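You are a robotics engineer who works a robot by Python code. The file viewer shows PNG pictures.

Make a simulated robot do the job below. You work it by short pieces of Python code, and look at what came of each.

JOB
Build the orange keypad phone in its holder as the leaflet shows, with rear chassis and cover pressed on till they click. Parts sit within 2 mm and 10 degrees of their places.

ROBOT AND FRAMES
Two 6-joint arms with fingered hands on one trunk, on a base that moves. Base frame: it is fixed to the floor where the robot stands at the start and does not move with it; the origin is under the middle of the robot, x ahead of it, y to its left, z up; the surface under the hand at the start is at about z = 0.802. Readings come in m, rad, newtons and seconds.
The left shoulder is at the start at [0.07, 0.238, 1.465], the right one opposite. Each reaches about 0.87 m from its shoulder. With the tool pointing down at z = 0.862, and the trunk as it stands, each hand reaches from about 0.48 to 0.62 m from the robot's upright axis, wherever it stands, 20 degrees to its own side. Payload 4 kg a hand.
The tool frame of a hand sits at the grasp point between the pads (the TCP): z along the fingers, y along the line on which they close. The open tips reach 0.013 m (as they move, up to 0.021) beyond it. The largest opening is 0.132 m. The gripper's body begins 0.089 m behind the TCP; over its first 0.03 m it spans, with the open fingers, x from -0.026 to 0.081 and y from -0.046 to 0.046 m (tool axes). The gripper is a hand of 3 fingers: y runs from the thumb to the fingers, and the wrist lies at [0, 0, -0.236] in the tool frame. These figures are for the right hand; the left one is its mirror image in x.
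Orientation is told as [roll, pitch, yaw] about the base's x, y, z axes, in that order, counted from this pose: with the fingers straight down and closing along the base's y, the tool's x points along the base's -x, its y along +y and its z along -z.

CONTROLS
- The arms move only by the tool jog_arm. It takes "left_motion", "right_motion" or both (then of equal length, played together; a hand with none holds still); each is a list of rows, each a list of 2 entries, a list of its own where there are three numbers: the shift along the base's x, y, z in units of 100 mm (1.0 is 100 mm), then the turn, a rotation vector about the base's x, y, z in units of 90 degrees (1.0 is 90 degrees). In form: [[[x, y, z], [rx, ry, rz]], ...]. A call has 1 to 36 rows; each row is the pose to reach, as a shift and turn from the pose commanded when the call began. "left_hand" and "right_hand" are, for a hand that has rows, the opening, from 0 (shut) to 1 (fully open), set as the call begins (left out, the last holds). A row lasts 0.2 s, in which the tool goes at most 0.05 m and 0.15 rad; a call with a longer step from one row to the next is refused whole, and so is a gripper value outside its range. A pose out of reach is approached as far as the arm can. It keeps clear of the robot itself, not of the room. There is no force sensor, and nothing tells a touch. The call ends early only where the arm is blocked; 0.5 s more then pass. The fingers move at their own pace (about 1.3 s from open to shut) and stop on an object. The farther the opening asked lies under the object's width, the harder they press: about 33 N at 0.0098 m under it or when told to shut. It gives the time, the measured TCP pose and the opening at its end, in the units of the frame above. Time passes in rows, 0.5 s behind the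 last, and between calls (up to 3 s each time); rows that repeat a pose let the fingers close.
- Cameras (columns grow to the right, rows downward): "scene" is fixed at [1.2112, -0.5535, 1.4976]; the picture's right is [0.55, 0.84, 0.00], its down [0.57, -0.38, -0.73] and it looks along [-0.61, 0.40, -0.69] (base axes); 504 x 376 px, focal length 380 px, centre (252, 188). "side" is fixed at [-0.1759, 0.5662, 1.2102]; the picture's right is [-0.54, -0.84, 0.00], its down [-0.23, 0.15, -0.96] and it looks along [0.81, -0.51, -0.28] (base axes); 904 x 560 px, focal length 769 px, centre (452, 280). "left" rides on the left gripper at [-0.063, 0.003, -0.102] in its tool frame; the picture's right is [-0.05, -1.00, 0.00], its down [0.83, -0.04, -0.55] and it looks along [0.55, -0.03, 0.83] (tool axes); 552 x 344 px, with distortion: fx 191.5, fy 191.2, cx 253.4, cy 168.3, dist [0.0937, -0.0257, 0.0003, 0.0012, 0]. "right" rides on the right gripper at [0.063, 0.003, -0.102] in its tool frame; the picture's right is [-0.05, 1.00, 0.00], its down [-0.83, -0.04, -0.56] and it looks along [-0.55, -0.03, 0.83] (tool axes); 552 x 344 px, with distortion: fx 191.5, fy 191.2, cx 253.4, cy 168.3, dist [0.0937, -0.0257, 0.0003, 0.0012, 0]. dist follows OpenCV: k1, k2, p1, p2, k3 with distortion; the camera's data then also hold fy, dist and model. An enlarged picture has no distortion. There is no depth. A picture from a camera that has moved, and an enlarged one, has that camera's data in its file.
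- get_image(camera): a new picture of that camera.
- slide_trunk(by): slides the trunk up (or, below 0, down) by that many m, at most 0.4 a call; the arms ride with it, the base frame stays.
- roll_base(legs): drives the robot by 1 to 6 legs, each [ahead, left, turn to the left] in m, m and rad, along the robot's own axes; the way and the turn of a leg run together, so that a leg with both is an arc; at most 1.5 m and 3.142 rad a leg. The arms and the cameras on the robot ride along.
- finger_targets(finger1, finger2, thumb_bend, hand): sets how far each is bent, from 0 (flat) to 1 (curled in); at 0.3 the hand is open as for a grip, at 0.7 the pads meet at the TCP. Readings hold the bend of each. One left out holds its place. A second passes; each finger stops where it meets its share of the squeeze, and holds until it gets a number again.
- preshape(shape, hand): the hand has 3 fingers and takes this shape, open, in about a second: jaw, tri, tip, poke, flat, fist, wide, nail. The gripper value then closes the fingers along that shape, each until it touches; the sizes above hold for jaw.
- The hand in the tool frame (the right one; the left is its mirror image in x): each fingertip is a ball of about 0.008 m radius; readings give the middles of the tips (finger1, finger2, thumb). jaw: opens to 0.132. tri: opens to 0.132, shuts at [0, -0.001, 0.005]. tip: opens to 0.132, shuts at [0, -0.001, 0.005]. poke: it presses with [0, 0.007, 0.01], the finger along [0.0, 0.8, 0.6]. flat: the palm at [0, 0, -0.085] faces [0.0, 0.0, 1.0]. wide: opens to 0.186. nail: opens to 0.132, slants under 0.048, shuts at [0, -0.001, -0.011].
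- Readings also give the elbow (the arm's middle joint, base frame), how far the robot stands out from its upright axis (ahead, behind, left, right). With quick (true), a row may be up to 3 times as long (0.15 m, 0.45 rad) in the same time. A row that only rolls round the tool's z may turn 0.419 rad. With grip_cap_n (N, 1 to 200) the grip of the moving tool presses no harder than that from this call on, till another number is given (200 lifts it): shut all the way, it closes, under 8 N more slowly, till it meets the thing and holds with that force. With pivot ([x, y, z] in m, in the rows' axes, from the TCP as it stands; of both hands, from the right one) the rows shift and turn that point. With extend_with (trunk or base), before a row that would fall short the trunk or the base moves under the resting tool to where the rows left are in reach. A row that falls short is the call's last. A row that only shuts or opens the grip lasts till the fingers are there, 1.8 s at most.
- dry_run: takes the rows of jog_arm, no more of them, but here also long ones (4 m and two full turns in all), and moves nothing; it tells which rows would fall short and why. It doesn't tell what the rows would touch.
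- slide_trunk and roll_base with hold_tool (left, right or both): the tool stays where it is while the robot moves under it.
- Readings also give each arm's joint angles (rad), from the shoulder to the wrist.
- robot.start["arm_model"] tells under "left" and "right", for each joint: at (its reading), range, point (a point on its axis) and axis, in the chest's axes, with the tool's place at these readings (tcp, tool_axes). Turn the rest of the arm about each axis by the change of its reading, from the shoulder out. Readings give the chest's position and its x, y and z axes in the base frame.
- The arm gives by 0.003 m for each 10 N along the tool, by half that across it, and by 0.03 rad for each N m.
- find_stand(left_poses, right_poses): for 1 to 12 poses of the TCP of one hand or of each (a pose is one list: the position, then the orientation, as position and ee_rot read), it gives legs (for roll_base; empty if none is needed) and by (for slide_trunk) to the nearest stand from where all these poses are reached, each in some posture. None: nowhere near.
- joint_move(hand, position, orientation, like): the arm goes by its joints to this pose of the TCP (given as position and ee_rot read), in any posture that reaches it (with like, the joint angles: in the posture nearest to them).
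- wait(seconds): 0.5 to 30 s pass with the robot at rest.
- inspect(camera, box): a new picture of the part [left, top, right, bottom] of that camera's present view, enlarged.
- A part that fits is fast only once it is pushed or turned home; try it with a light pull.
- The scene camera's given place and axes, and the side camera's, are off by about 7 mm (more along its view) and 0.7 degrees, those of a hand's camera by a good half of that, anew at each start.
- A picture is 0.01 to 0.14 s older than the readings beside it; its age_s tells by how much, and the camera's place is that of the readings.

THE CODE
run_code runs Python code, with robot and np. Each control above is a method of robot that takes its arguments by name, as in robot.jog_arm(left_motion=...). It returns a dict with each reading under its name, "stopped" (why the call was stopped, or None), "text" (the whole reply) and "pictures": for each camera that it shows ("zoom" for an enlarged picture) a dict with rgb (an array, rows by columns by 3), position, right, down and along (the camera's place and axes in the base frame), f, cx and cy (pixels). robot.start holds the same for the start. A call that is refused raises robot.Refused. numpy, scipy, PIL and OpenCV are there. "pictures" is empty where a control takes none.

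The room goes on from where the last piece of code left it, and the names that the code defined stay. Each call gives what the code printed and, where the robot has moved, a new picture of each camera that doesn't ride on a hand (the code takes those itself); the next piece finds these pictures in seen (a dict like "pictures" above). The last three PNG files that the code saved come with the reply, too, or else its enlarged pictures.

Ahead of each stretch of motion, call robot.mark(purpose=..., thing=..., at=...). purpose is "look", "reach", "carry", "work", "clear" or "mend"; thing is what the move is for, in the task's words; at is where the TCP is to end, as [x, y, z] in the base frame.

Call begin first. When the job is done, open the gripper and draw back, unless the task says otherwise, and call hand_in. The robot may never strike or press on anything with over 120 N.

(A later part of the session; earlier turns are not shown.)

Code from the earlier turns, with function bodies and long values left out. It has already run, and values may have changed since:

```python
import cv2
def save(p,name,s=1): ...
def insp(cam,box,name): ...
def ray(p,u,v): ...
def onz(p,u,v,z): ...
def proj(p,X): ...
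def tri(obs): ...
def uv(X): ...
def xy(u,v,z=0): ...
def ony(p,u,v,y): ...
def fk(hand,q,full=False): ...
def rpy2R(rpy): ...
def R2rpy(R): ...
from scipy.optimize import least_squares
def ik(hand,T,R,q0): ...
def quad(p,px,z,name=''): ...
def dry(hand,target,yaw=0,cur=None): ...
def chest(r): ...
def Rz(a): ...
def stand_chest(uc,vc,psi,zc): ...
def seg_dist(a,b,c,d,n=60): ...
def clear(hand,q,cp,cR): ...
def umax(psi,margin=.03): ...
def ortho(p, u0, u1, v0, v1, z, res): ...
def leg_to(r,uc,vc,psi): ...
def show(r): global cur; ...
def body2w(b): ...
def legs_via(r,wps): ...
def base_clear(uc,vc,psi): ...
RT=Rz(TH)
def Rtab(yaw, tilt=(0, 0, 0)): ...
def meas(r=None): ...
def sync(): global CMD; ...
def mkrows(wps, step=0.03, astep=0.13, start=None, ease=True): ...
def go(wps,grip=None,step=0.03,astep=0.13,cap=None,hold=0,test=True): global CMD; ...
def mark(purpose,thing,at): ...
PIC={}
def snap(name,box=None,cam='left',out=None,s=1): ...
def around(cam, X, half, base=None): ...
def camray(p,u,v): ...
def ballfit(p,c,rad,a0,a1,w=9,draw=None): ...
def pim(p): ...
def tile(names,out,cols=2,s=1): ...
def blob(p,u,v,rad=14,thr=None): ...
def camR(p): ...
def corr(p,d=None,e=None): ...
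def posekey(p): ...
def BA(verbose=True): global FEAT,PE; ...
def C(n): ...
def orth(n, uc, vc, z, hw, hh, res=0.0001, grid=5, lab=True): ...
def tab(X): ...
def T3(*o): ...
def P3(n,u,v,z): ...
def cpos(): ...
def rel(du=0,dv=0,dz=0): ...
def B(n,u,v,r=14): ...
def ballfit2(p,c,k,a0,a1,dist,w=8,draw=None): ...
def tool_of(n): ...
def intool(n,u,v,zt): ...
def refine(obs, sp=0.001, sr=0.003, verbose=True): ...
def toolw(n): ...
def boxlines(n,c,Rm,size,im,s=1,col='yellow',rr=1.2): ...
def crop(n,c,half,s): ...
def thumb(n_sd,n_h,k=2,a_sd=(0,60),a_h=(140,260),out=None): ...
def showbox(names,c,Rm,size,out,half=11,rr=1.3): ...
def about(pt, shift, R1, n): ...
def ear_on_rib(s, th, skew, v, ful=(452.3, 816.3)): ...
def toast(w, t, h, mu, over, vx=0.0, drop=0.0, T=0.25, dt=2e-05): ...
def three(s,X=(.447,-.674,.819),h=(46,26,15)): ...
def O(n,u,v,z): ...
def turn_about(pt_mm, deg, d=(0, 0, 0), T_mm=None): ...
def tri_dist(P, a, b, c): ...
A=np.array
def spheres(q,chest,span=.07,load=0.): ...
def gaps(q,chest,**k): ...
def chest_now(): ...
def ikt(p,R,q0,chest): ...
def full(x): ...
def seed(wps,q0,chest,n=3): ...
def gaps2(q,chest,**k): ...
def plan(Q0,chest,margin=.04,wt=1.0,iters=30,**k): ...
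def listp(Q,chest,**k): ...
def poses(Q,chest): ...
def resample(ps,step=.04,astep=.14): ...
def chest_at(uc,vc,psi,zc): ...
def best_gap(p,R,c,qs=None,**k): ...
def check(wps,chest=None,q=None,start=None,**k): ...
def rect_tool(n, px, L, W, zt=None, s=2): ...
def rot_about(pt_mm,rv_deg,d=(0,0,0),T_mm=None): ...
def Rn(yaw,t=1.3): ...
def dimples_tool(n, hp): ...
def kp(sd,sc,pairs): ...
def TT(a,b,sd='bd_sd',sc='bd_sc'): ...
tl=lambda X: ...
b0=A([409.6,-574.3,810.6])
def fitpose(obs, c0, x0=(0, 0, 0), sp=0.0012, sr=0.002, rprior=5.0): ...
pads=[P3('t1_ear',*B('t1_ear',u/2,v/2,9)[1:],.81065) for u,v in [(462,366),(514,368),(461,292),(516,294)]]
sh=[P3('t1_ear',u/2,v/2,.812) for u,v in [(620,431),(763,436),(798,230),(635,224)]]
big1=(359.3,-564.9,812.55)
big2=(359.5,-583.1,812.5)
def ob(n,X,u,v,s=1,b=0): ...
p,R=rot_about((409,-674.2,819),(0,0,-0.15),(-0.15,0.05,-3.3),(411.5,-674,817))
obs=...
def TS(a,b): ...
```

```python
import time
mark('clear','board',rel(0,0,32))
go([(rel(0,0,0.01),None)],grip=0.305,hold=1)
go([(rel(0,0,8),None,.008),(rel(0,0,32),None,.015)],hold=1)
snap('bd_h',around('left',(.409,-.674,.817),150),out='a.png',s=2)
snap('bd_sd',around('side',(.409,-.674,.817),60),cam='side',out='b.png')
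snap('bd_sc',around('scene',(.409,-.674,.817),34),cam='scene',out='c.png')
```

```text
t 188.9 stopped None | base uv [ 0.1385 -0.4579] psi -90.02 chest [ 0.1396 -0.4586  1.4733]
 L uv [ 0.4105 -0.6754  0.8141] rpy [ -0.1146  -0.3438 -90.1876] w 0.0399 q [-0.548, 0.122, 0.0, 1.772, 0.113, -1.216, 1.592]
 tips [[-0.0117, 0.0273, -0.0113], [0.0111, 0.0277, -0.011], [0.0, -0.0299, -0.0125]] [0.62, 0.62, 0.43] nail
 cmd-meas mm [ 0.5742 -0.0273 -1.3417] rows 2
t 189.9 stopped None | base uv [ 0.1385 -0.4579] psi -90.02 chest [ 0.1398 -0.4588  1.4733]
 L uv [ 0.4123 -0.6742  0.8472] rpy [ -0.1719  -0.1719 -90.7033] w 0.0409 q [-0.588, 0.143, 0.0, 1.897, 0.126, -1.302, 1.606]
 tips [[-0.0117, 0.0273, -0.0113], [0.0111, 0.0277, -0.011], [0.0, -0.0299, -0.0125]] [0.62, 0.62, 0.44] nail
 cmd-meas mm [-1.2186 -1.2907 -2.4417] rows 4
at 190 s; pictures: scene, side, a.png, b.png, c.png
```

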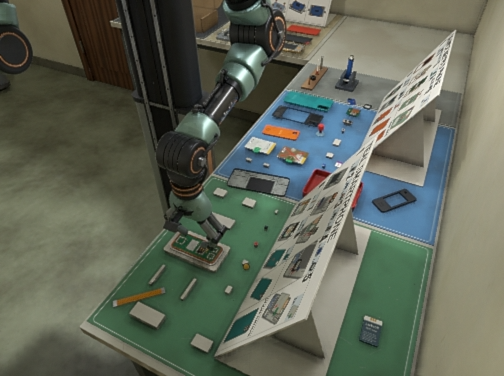

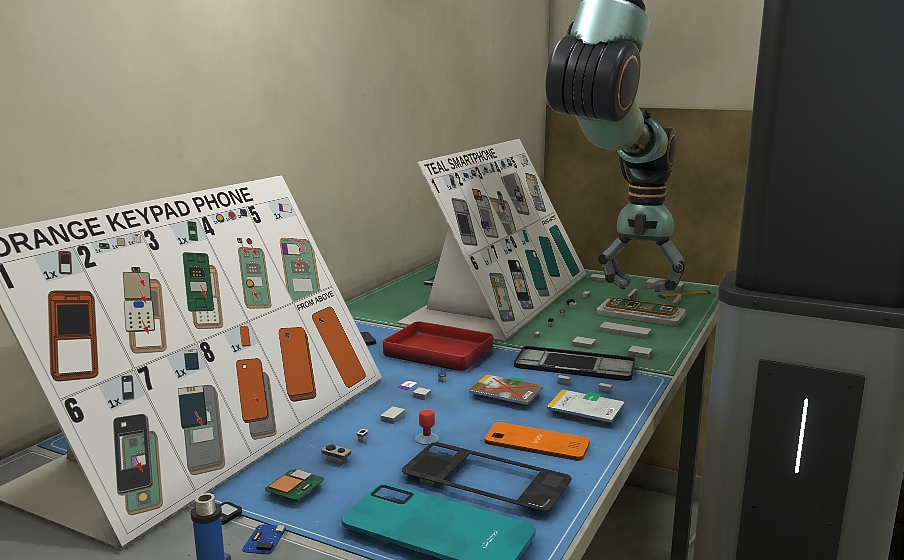

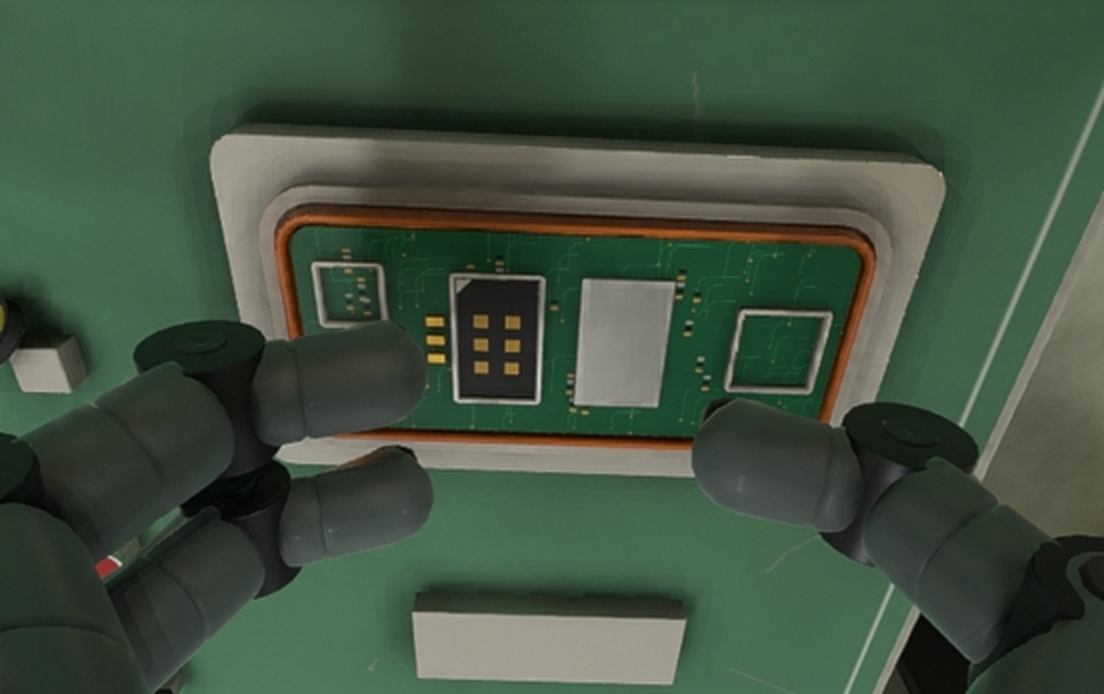

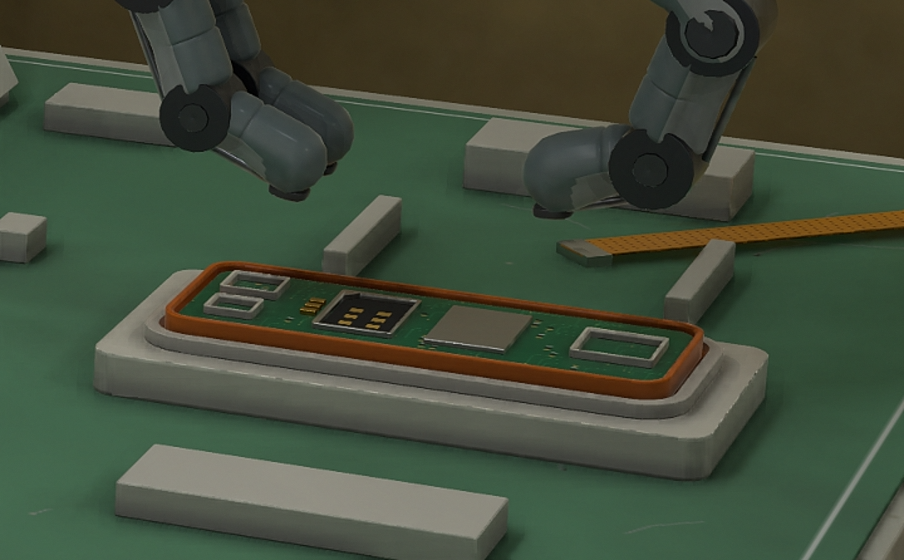

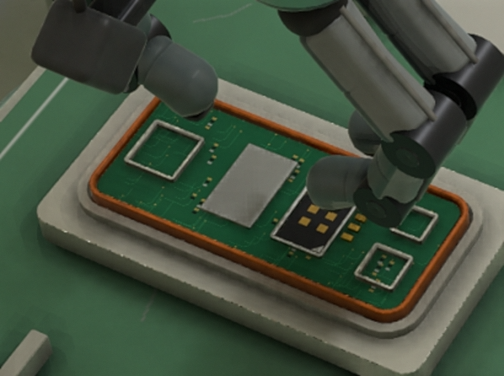

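```python
snap('sk_sd_t',around('side',(.448,-.674,.818),24),cam='side')
snap('sk_sd_b',around('side',(.372,-.674,.818),24),cam='side')
snap('sk_sc_t',around('scene',(.448,-.674,.818),15),cam='scene')
snap('sk_sc_b',around('scene',(.372,-.674,.818),15),cam='scene')
snap('sk_h_t',around('left',(.448,-.674,.818),50))
snap('sk_h_b',around('left',(.372,-.674,.818),50))
z=.8192
ims=[orth('sk_sd_t',.446,-.674,z,.022,.022,res=.00008),orth('sk_sc_t',.446,-.674,z,.022,.022,res=.00008),orth('sk_h_t',.446,-.674,z,.022,.022,res=.00008),
     orth('sk_sd_b',.370,-.674,z,.022,.022,res=.00008),orth('sk_sc_b',.370,-.674,z,.022,.022,res=.00008),orth('sk_h_b',.370,-.674,z,.022,.022,res=.00008)]
tile(ims,'a.png',cols=3)
snap('sp_sd',around('side',(.527,-.665,.808),18),cam='side',out='b.png')
snap('sp_sc',around('scene',(.527,-.665,.808),12),cam='scene',out='c.png',s=2)
```

```text
a.png tile size 550 550
at 190 s; pictures: a.png, b.png, c.png
```

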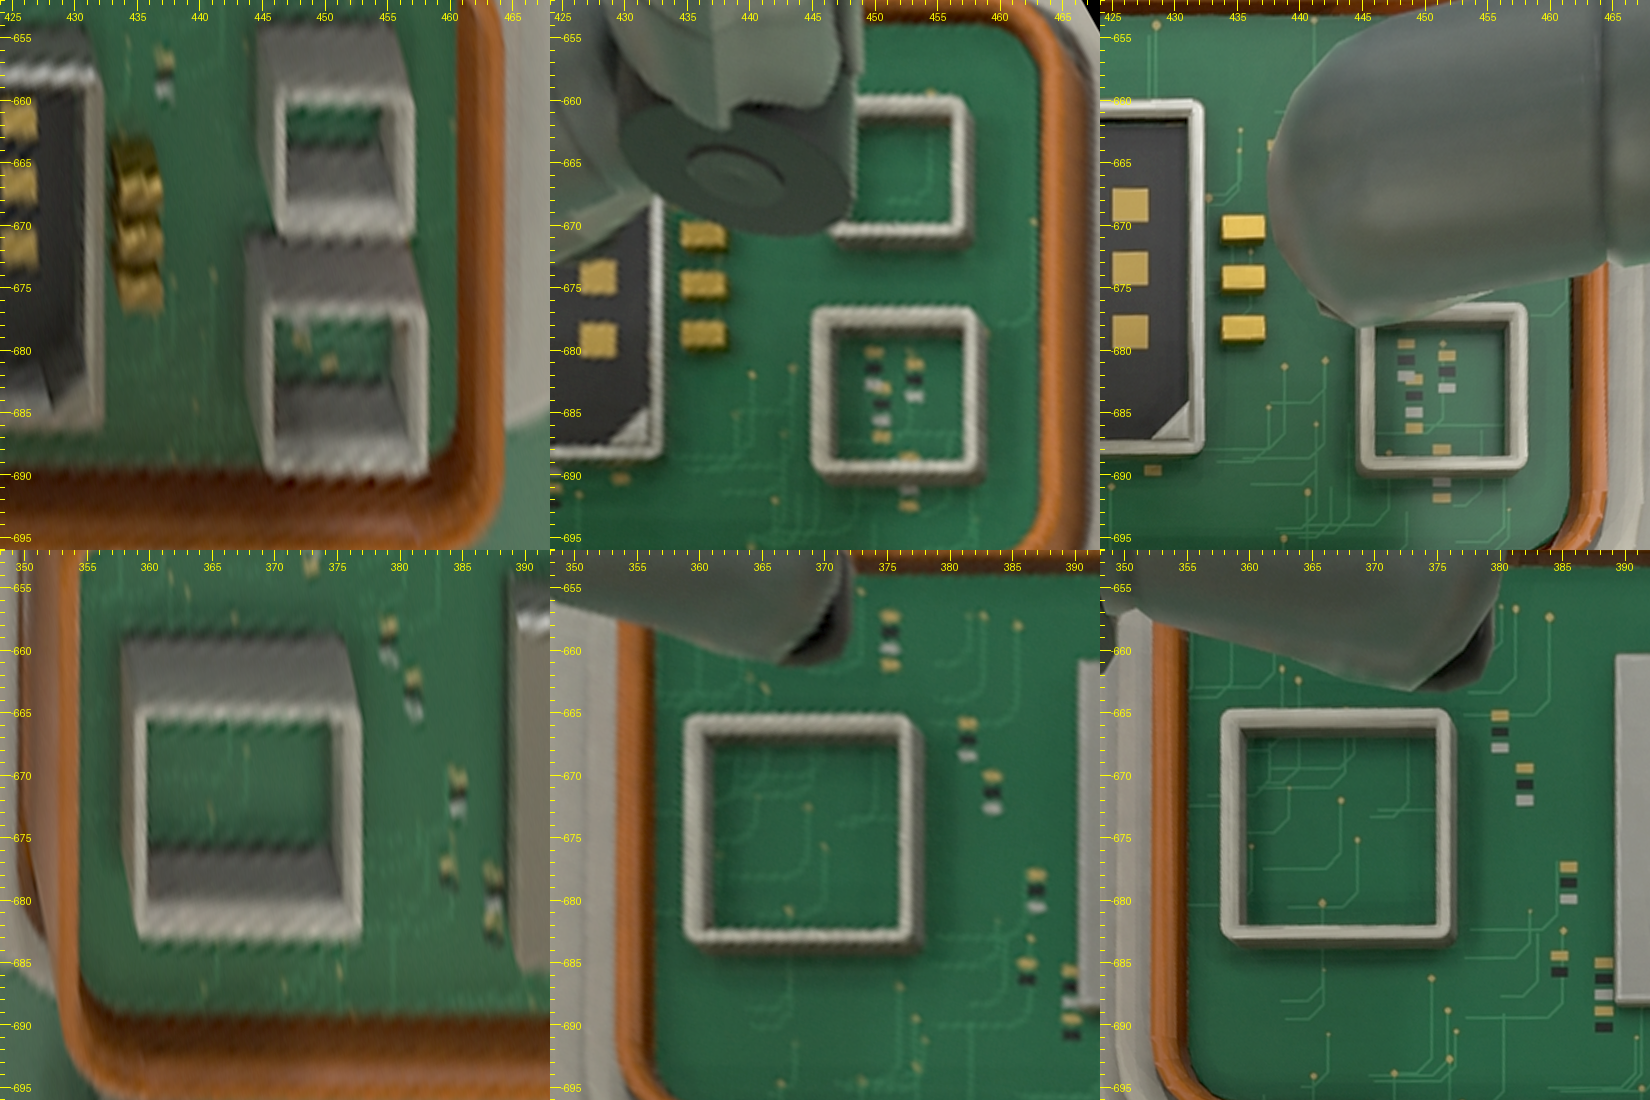

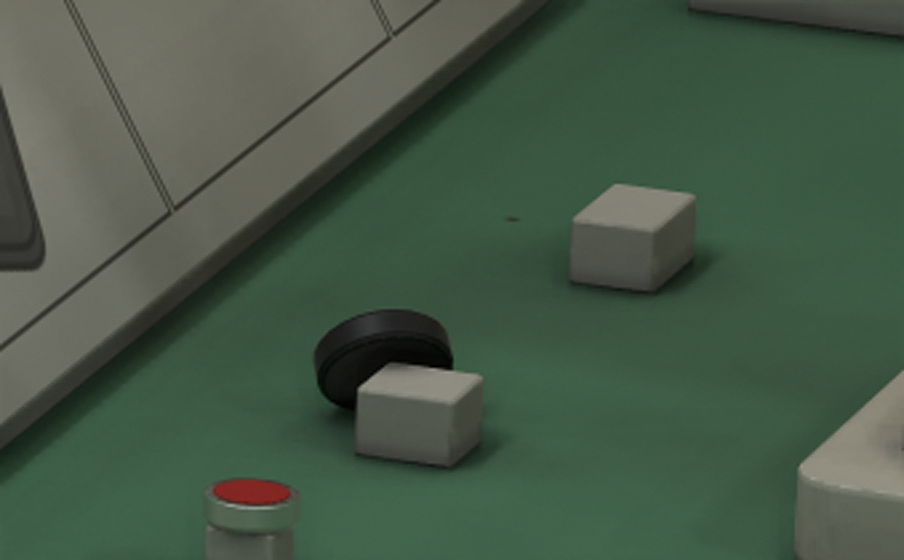

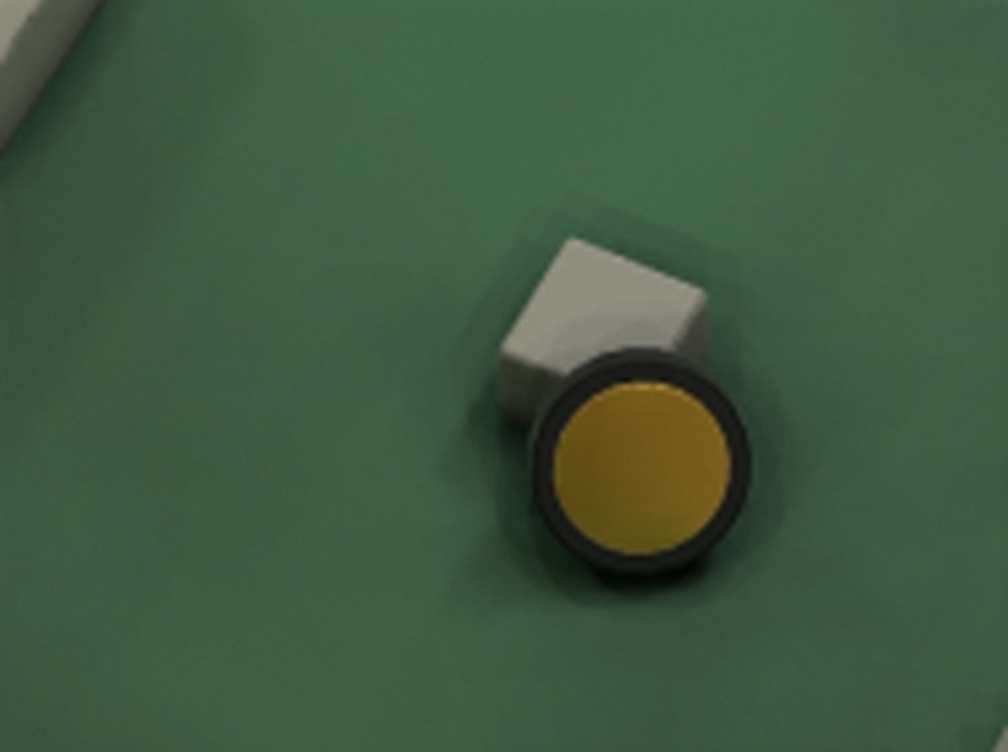

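```python
SK=dict(sp=A([367.9,-674.2]),vib=A([451.65,-683.2]),cam=A([451.7,-665.1]))
def circ(c,n,r,N=180):
    n=A(n,float)/np.linalg.norm(n); a=np.cross(n,[0,1,0.01]); a/=np.linalg.norm(a); b=np.cross(n,a); t=np.linspace(0,2*np.pi,N,endpoint=False)
    return A(c,float)+r*(np.cos(t)[:,None]*a+np.sin(t)[:,None]*b)
def pj(n,X): return proj(C(n),(A(X,float).reshape(-1,3)/1000)@RT.T)
def hulld(P,pts):
    h=cv2.convexHull(P.astype(np.float32)); return A([cv2.pointPolygonTest(h,(float(x),float(y)),True) for x,y in pts])
def yellow(n):
    im=PIC[n]['rgb'].astype(float); m=((im[...,0]>im[...,2]+40)&(im[...,0]>im[...,1]+8)).astype('uint8')
    cs,_=cv2.findContours(m,cv2.RETR_EXTERNAL,cv2.CHAIN_APPROX_NONE); return max(cs,key=len)[:,0]+.5
ye=yellow('sp_sc')[::6]
sdp=A([(314,360),(318,345),(330,328),(350,316),(375,310),(400,309),(425,314),(443,326),(451,345),(453,360),(317,380),(325,397),(340,407)])
scp=A([(641,347),(600,356),(560,382),(535,430),(532,470),(545,520),(580,560),(640,576),(700,557),(740,510),(751,462),(738,412),(700,367)])/2
def mod(x):
    t,a=np.radians(x[3:5]); n=A([np.sin(t)*np.cos(a),np.sin(t)*np.sin(a),np.cos(t)])
    return n,np.vstack([circ(x[:3],n,x[5]),circ(x[:3]-n*x[6],n,x[5])]),circ(x[:3],n,x[7])
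def f(x):
    n,P,Y=mod(x)
    return np.r_[hulld(pj('sp_sc',Y),ye),hulld(pj('sp_sc',P),scp),hulld(pj('sp_sd',P),sdp),(P[:,2].min()-802)*2]
s=least_squares(f,[531,-669,809.9,45,-60,7.5,4,6],diff_step=1e-4,x_scale=[1,1,1,5,5,1,1,1]); print(s.x.round(2),np.std(s.fun).round(2),'low',mod(s.x)[1][:,2].min())
st=robot.start['pictures']
ims=[]
for cam in ('scene','side'):
    p=st[cam]; u,v=proj(p,RT@A([.527,-.665,.808]))[0].astype(int); ims.append(cv2.resize(p['rgb'][v-20:v+20,u-25:u+25].astype('uint8'),None,fx=10,fy=10,interpolation=cv2.INTER_CUBIC))
tile(ims,'a.png')
```

```text
[ 531.11 -669.12  809.68   54.25  -59.21    7.42    2.93    5.88] 0.61 low 801.9533248588575
a.png tile size 500 400
at 190 s; pictures: a.png
```

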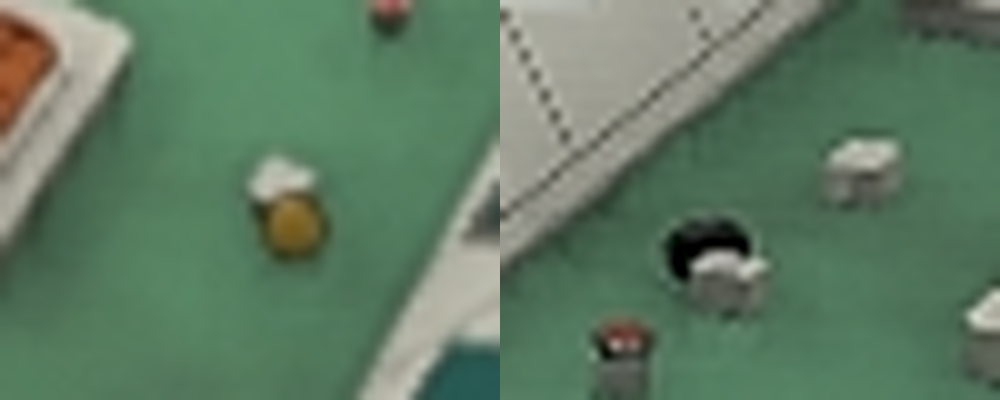

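```python
Rp=Rtab(-90,(0,10,0)); F2=A([.012,.074,.005])
def tcp_for(ball_mm,R,F=F2): return A(ball_mm,float)/1000-RT.T@R@F
wps=[(tcp_for([547,-661.5,843],Rp),Rp,.013),(tcp_for([547,-661.5,817],Rp),None,.014),(tcp_for([547,-661.5,811.5],Rp),None,.008)]
print([w[0].round(4) for w in wps]); check(wps,span=.075)
mark('reach','speaker',wps[-1][0])
go(wps,grip=1.0,hold=1)
T,R=meas(); print('balls',[tab(T+R@A(t)) for t in cur['left_fingertips']])
snap('p_sd',around('side',(.535,-.665,.815),34),cam='side',out='b.png')
snap('p_sc',around('scene',(.535,-.665,.815),22),cam='scene',out='c.png',s=2)
snap('p_h',None,out='a.png',s=2)
```

```text
[array([ 0.475 , -0.6735,  0.8608]), array([ 0.475 , -0.6735,  0.8348]), array([ 0.475 , -0.6735,  0.8293])]
leaf 0.019 (array([ 0.475, -0.674,  0.829]), np.int64(34)) wall 0.299 (array([ 0.475, -0.674,  0.857]), np.int64(4)) end q [-0.57  0.48  0.    1.72  0.63 -1.14  1.57]
t 192.2 stopped None | base uv [ 0.1385 -0.4579] psi -90.02 chest [ 0.1405 -0.459   1.4733]
 L uv [ 0.476  -0.6722  0.8297] rpy [-10.1414   0.     -90.1876] w 0.1321 q [-0.579, 0.487, 0.0, 1.733, 0.641, -1.127, 1.567]
 tips [[-0.0112, 0.0737, 0.0051], [0.0124, 0.0737, 0.0051], [0.0004, -0.0754, 0.0041]] [0.3, 0.3, 0.3] nail
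 cmd-meas mm [-1.0088 -1.2842 -0.426 ] rows 10
balls [array([ 547.61, -683.65,  811.7 ]), array([ 547.69, -660.05,  811.7 ]), array([ 401.06, -671.57,  838.94])]
at 192 s; pictures: scene, side, b.png, c.png, a.png
```

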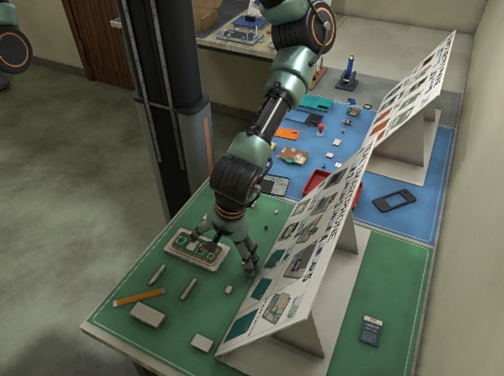

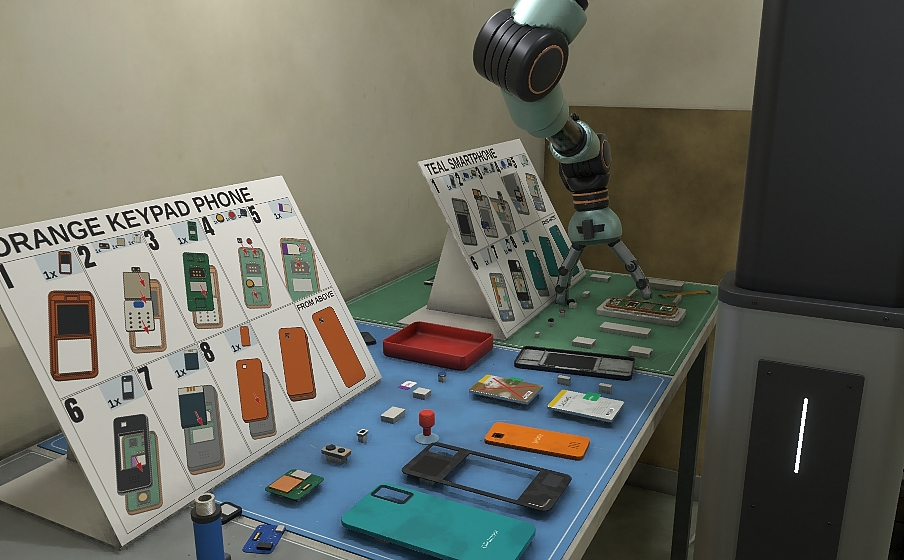

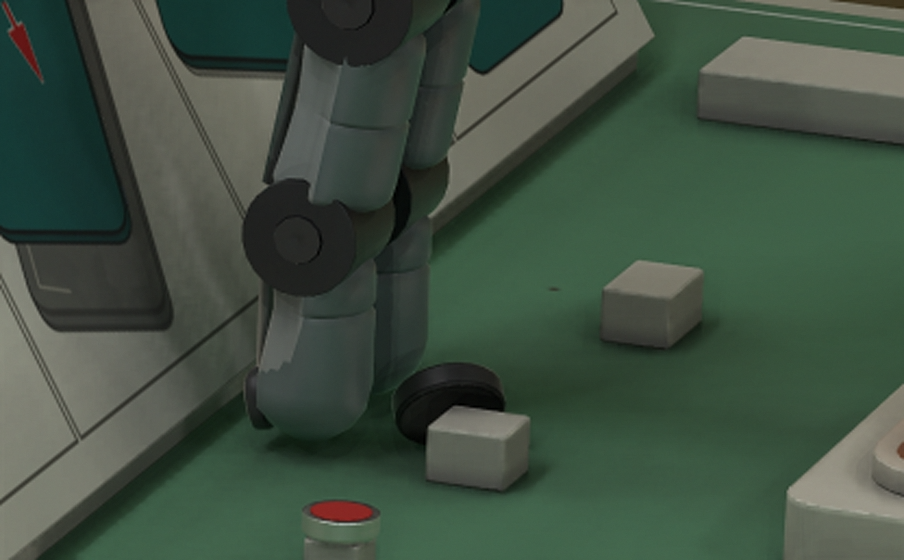

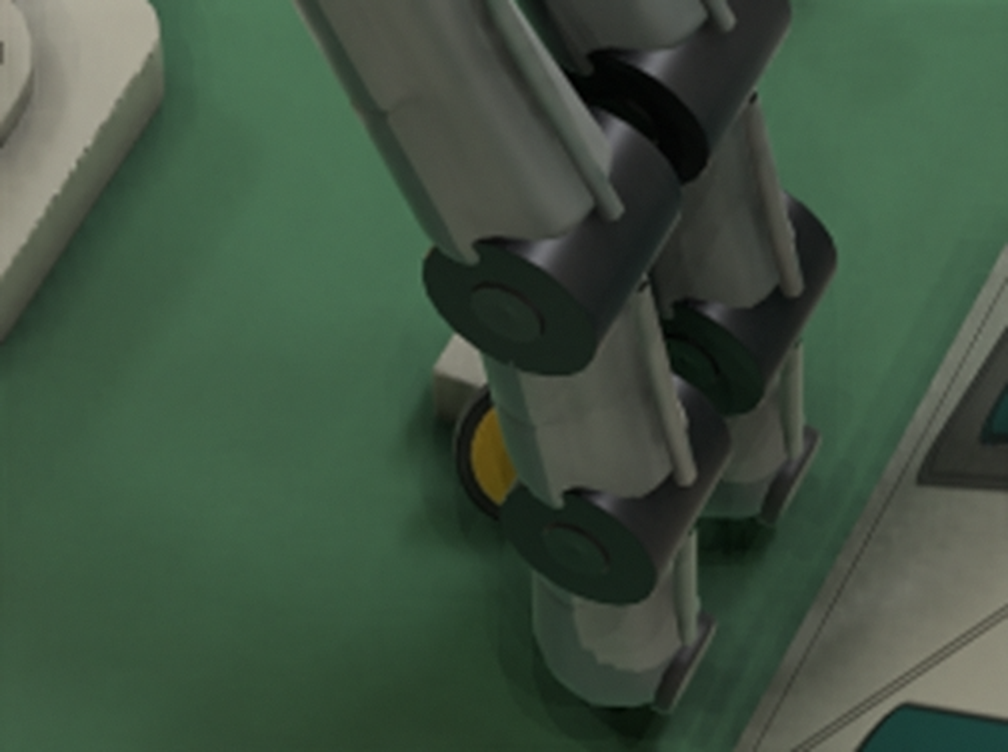

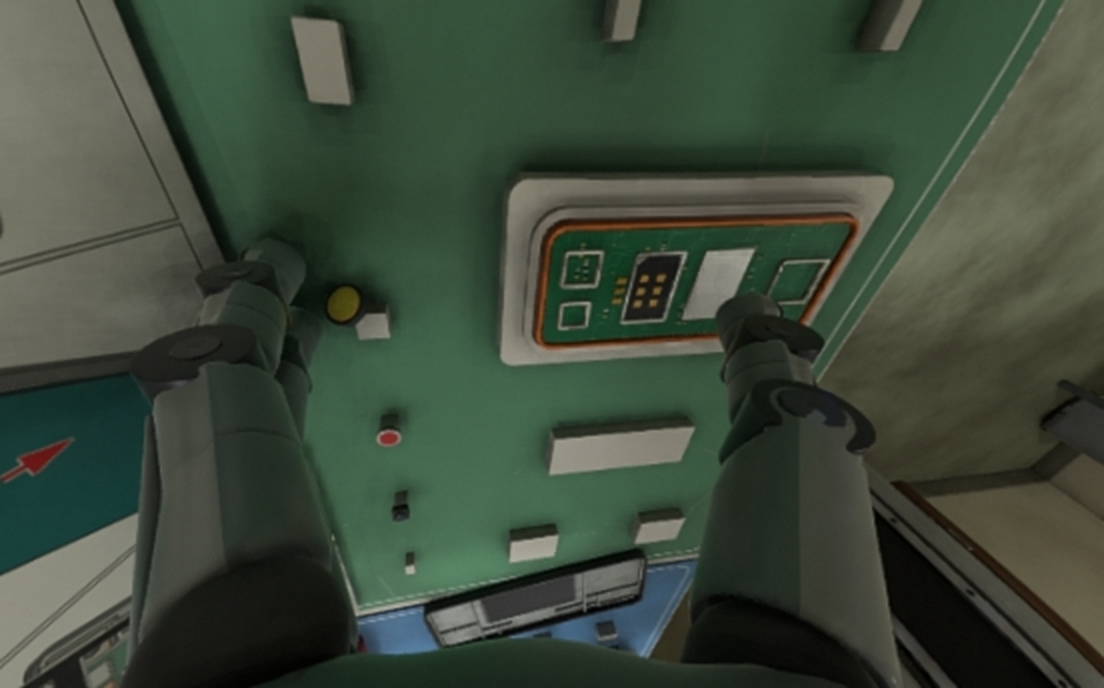

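```python
wps=[(rel(-12.0,-12.3,-.7),None,.005),(rel(-18.5,-19.5,-.7),None,.005)]
mark('work','speaker',wps[-1][0])
go(wps,hold=1)
T,R=meas(); print('balls',[tab(T+R@A(t)) for t in cur['left_fingertips']])
snap('p_sd',around('side',(.52,-.68,.81),34),cam='side',out='b.png')
snap('p_sc',around('scene',(.52,-.68,.81),22),cam='scene',out='c.png',s=2)
snap('p_h',around('left',(.52,-.68,.805),60),out='a.png',s=2)
```

```text
t 193.8 stopped None | base uv [ 0.1385 -0.4579] psi -90.02 chest [ 0.1401 -0.4591  1.4733]
 L uv [ 0.4566 -0.6925  0.8306] rpy [-10.0268   0.1146 -90.1876] w 0.1321 q [-0.517, 0.414, 0.0, 1.724, 0.574, -1.19, 1.562]
 tips [[-0.0112, 0.0737, 0.0051], [0.0124, 0.0737, 0.0051], [0.0004, -0.0754, 0.0041]] [0.3, 0.3, 0.3] nail
 cmd-meas mm [-0.1033 -0.5438 -2.026 ] rows 7
balls [array([ 528.25, -703.86,  812.72]), array([ 528.32, -680.26,  812.77]), array([ 381.64, -691.83,  839.69])]
at 194 s; pictures: scene, side, b.png, c.png, a.png
```

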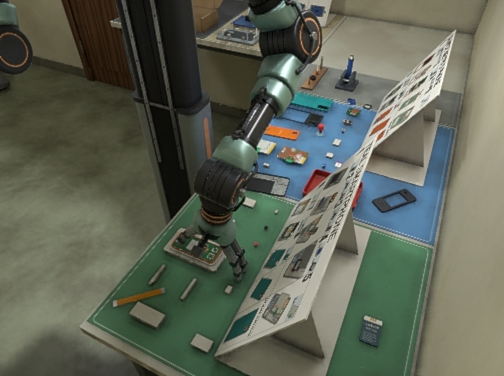

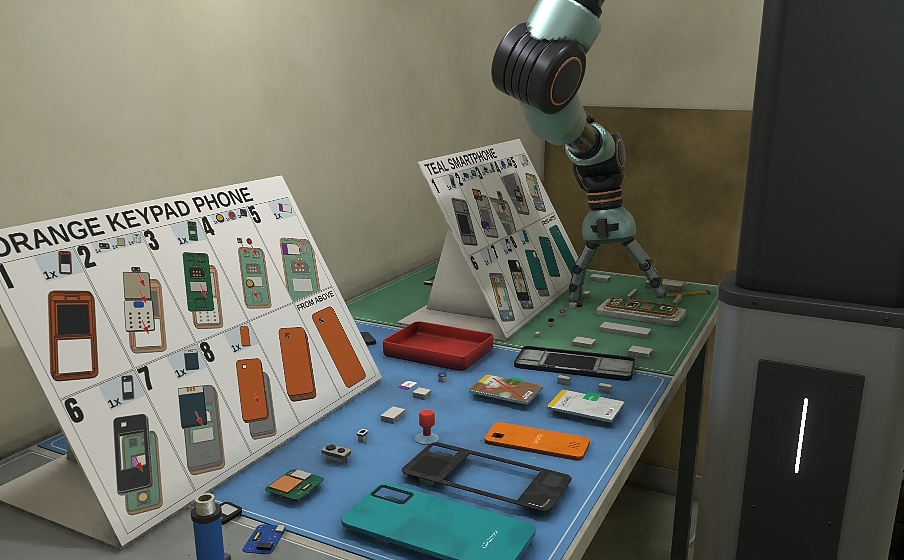

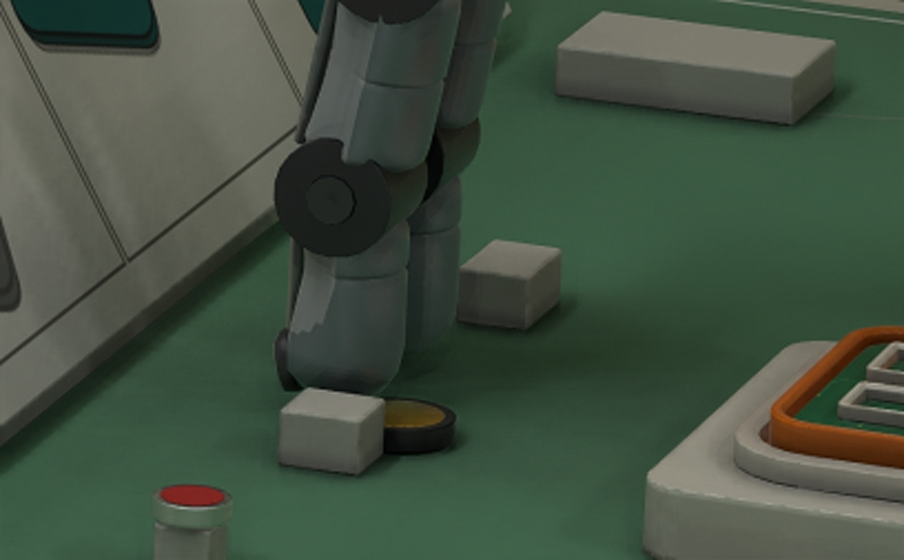

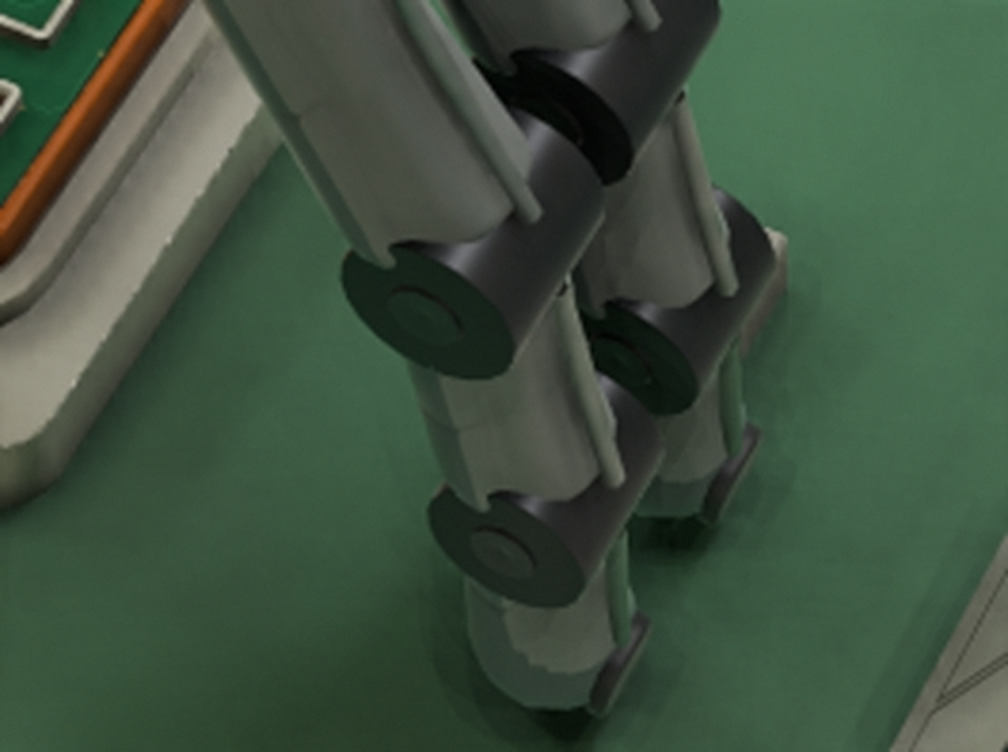

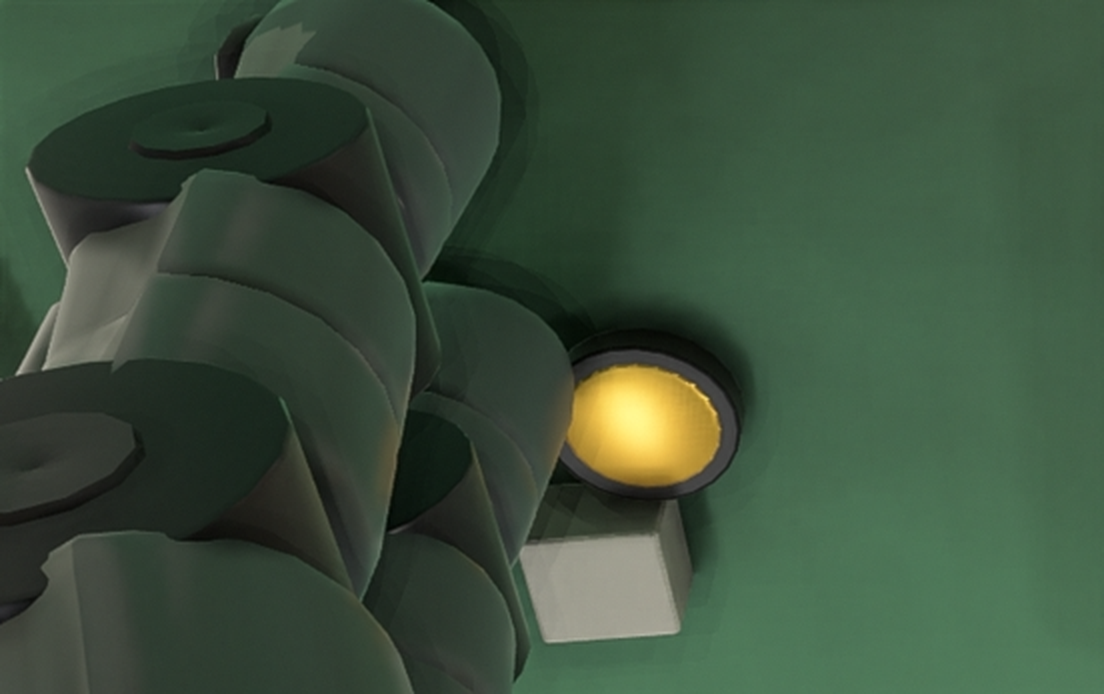

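```python
snap('p_sd2',around('side',(.52,-.675,.805),28),cam='side',out='b.png')
ims=[orth('p_h',.521,-.670,.8055,.022,.022,res=.00008),orth('p_sd2',.521,-.670,.8055,.022,.022,res=.00008),orth('p_h',.521,-.670,.8097,.022,.022,res=.00008),orth('p_sd2',.521,-.670,.8097,.022,.022,res=.00008)]
tile(ims,'a.png',cols=2)
```

```text
a.png tile size 550 550
at 194 s; pictures: b.png, a.png
```

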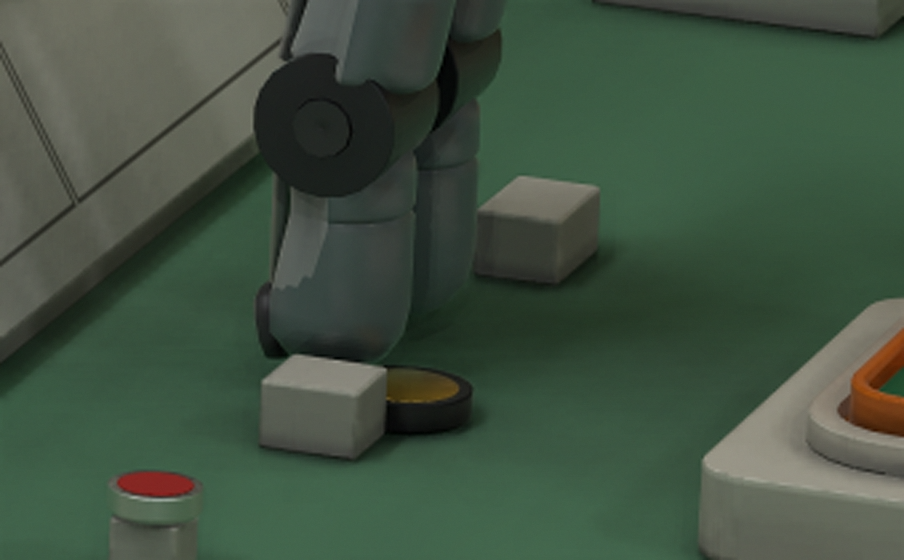

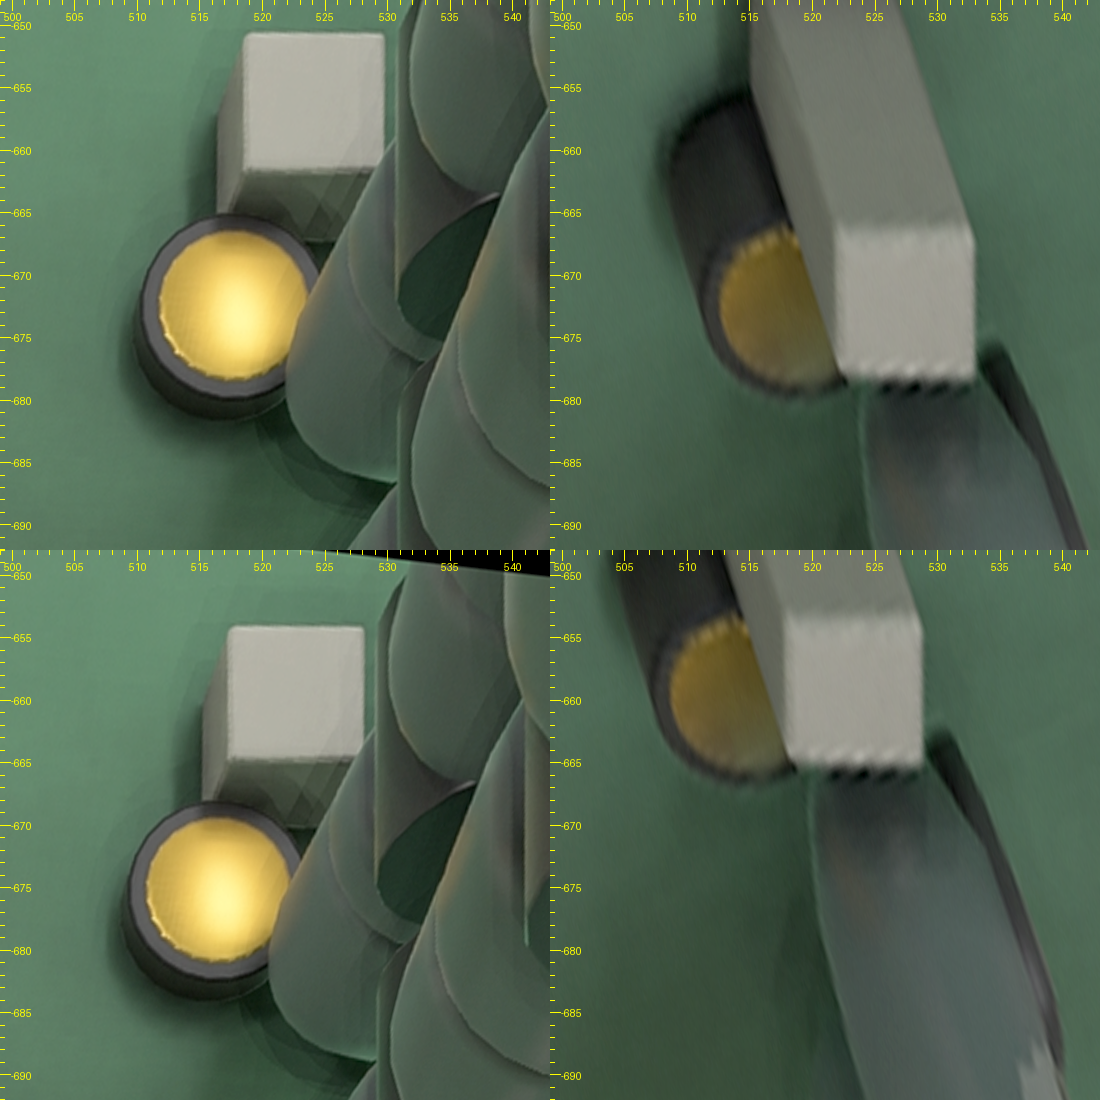

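```python
def pinch_tcp(c,yaw,xo,z,yo=.4,off=(0,0)):
    a=np.radians(yaw+180); xh=A([np.cos(a),np.sin(a)]); a=np.radians(yaw+90); yh=A([np.cos(a),np.sin(a)])
    return np.r_[A(c,float)-xo*xh-yo*yh-A(off),z]/1000
Rg=Rn(-145,.7); p=pinch_tcp((518.4,-672.5),-145,6.3,812,off=(.5,1.0))
mark('reach','speaker',p-[0,0,.013])
go([(rel(3,-2,20),None,.012)])
wps=[(A([.495,-.683,.846]),Rtab(-122,(0,4,0)),.02),(p+[0,0,.016],Rg,.012),(p,None,.01)]
check(wps,span=.06)
go(wps,grip=.11,astep=.14,hold=1,cap=5)
snap('g_h',around('left',(.518,-.672,.808),48),out='a.png',s=2)
snap('g_sd',around('side',(.515,-.672,.815),34),cam='side',out='b.png')
snap('g_sc',around('scene',(.515,-.672,.815),22),cam='scene',out='c.png',s=2)
```

```text
t 194.6 stopped None | base uv [ 0.1385 -0.4579] psi -90.02 chest [ 0.1405 -0.459   1.4733]
 L uv [ 0.4596 -0.6929  0.8488] rpy [-10.1986   0.0573 -90.1876] w 0.1321 q [-0.541, 0.461, 0.0, 1.792, 0.604, -1.22, 1.609]
 tips [[-0.0112, 0.0737, 0.0051], [0.0124, 0.0737, 0.0051], [0.0004, -0.0754, 0.0041]] [0.3, 0.3, 0.3] nail
 cmd-meas mm [-0.0733 -2.0653 -0.226 ] rows 2
leaf 0.018 (array([ 0.513, -0.677,  0.812]), np.int64(34)) wall 0.312 (array([ 0.493, -0.684,  0.846]), np.int64(4)) end q [-0.54  0.43  0.    1.68  0.4  -1.12  0.66]
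t 197.3 stopped None | base uv [ 0.1385 -0.4579] psi -90.02 chest [ 0.1396 -0.4583  1.4739]
 L uv [ 0.512  -0.6752  0.8124] rpy [   0.4011   -0.2292 -144.9624] w 0.0155 q [-0.55, 0.442, 0.0, 1.679, 0.414, -1.11, 0.663]
 tips [[-0.0119, 0.0136, -0.0105], [0.0123, 0.0146, -0.0106], [-0.0001, -0.0176, -0.0116]] [0.72, 0.72, 0.54] nail
 cmd-meas mm [ 0.5425 -1.5399 -0.4   ] rows 11
at 197 s; pictures: scene, side, a.png, b.png, c.png
```

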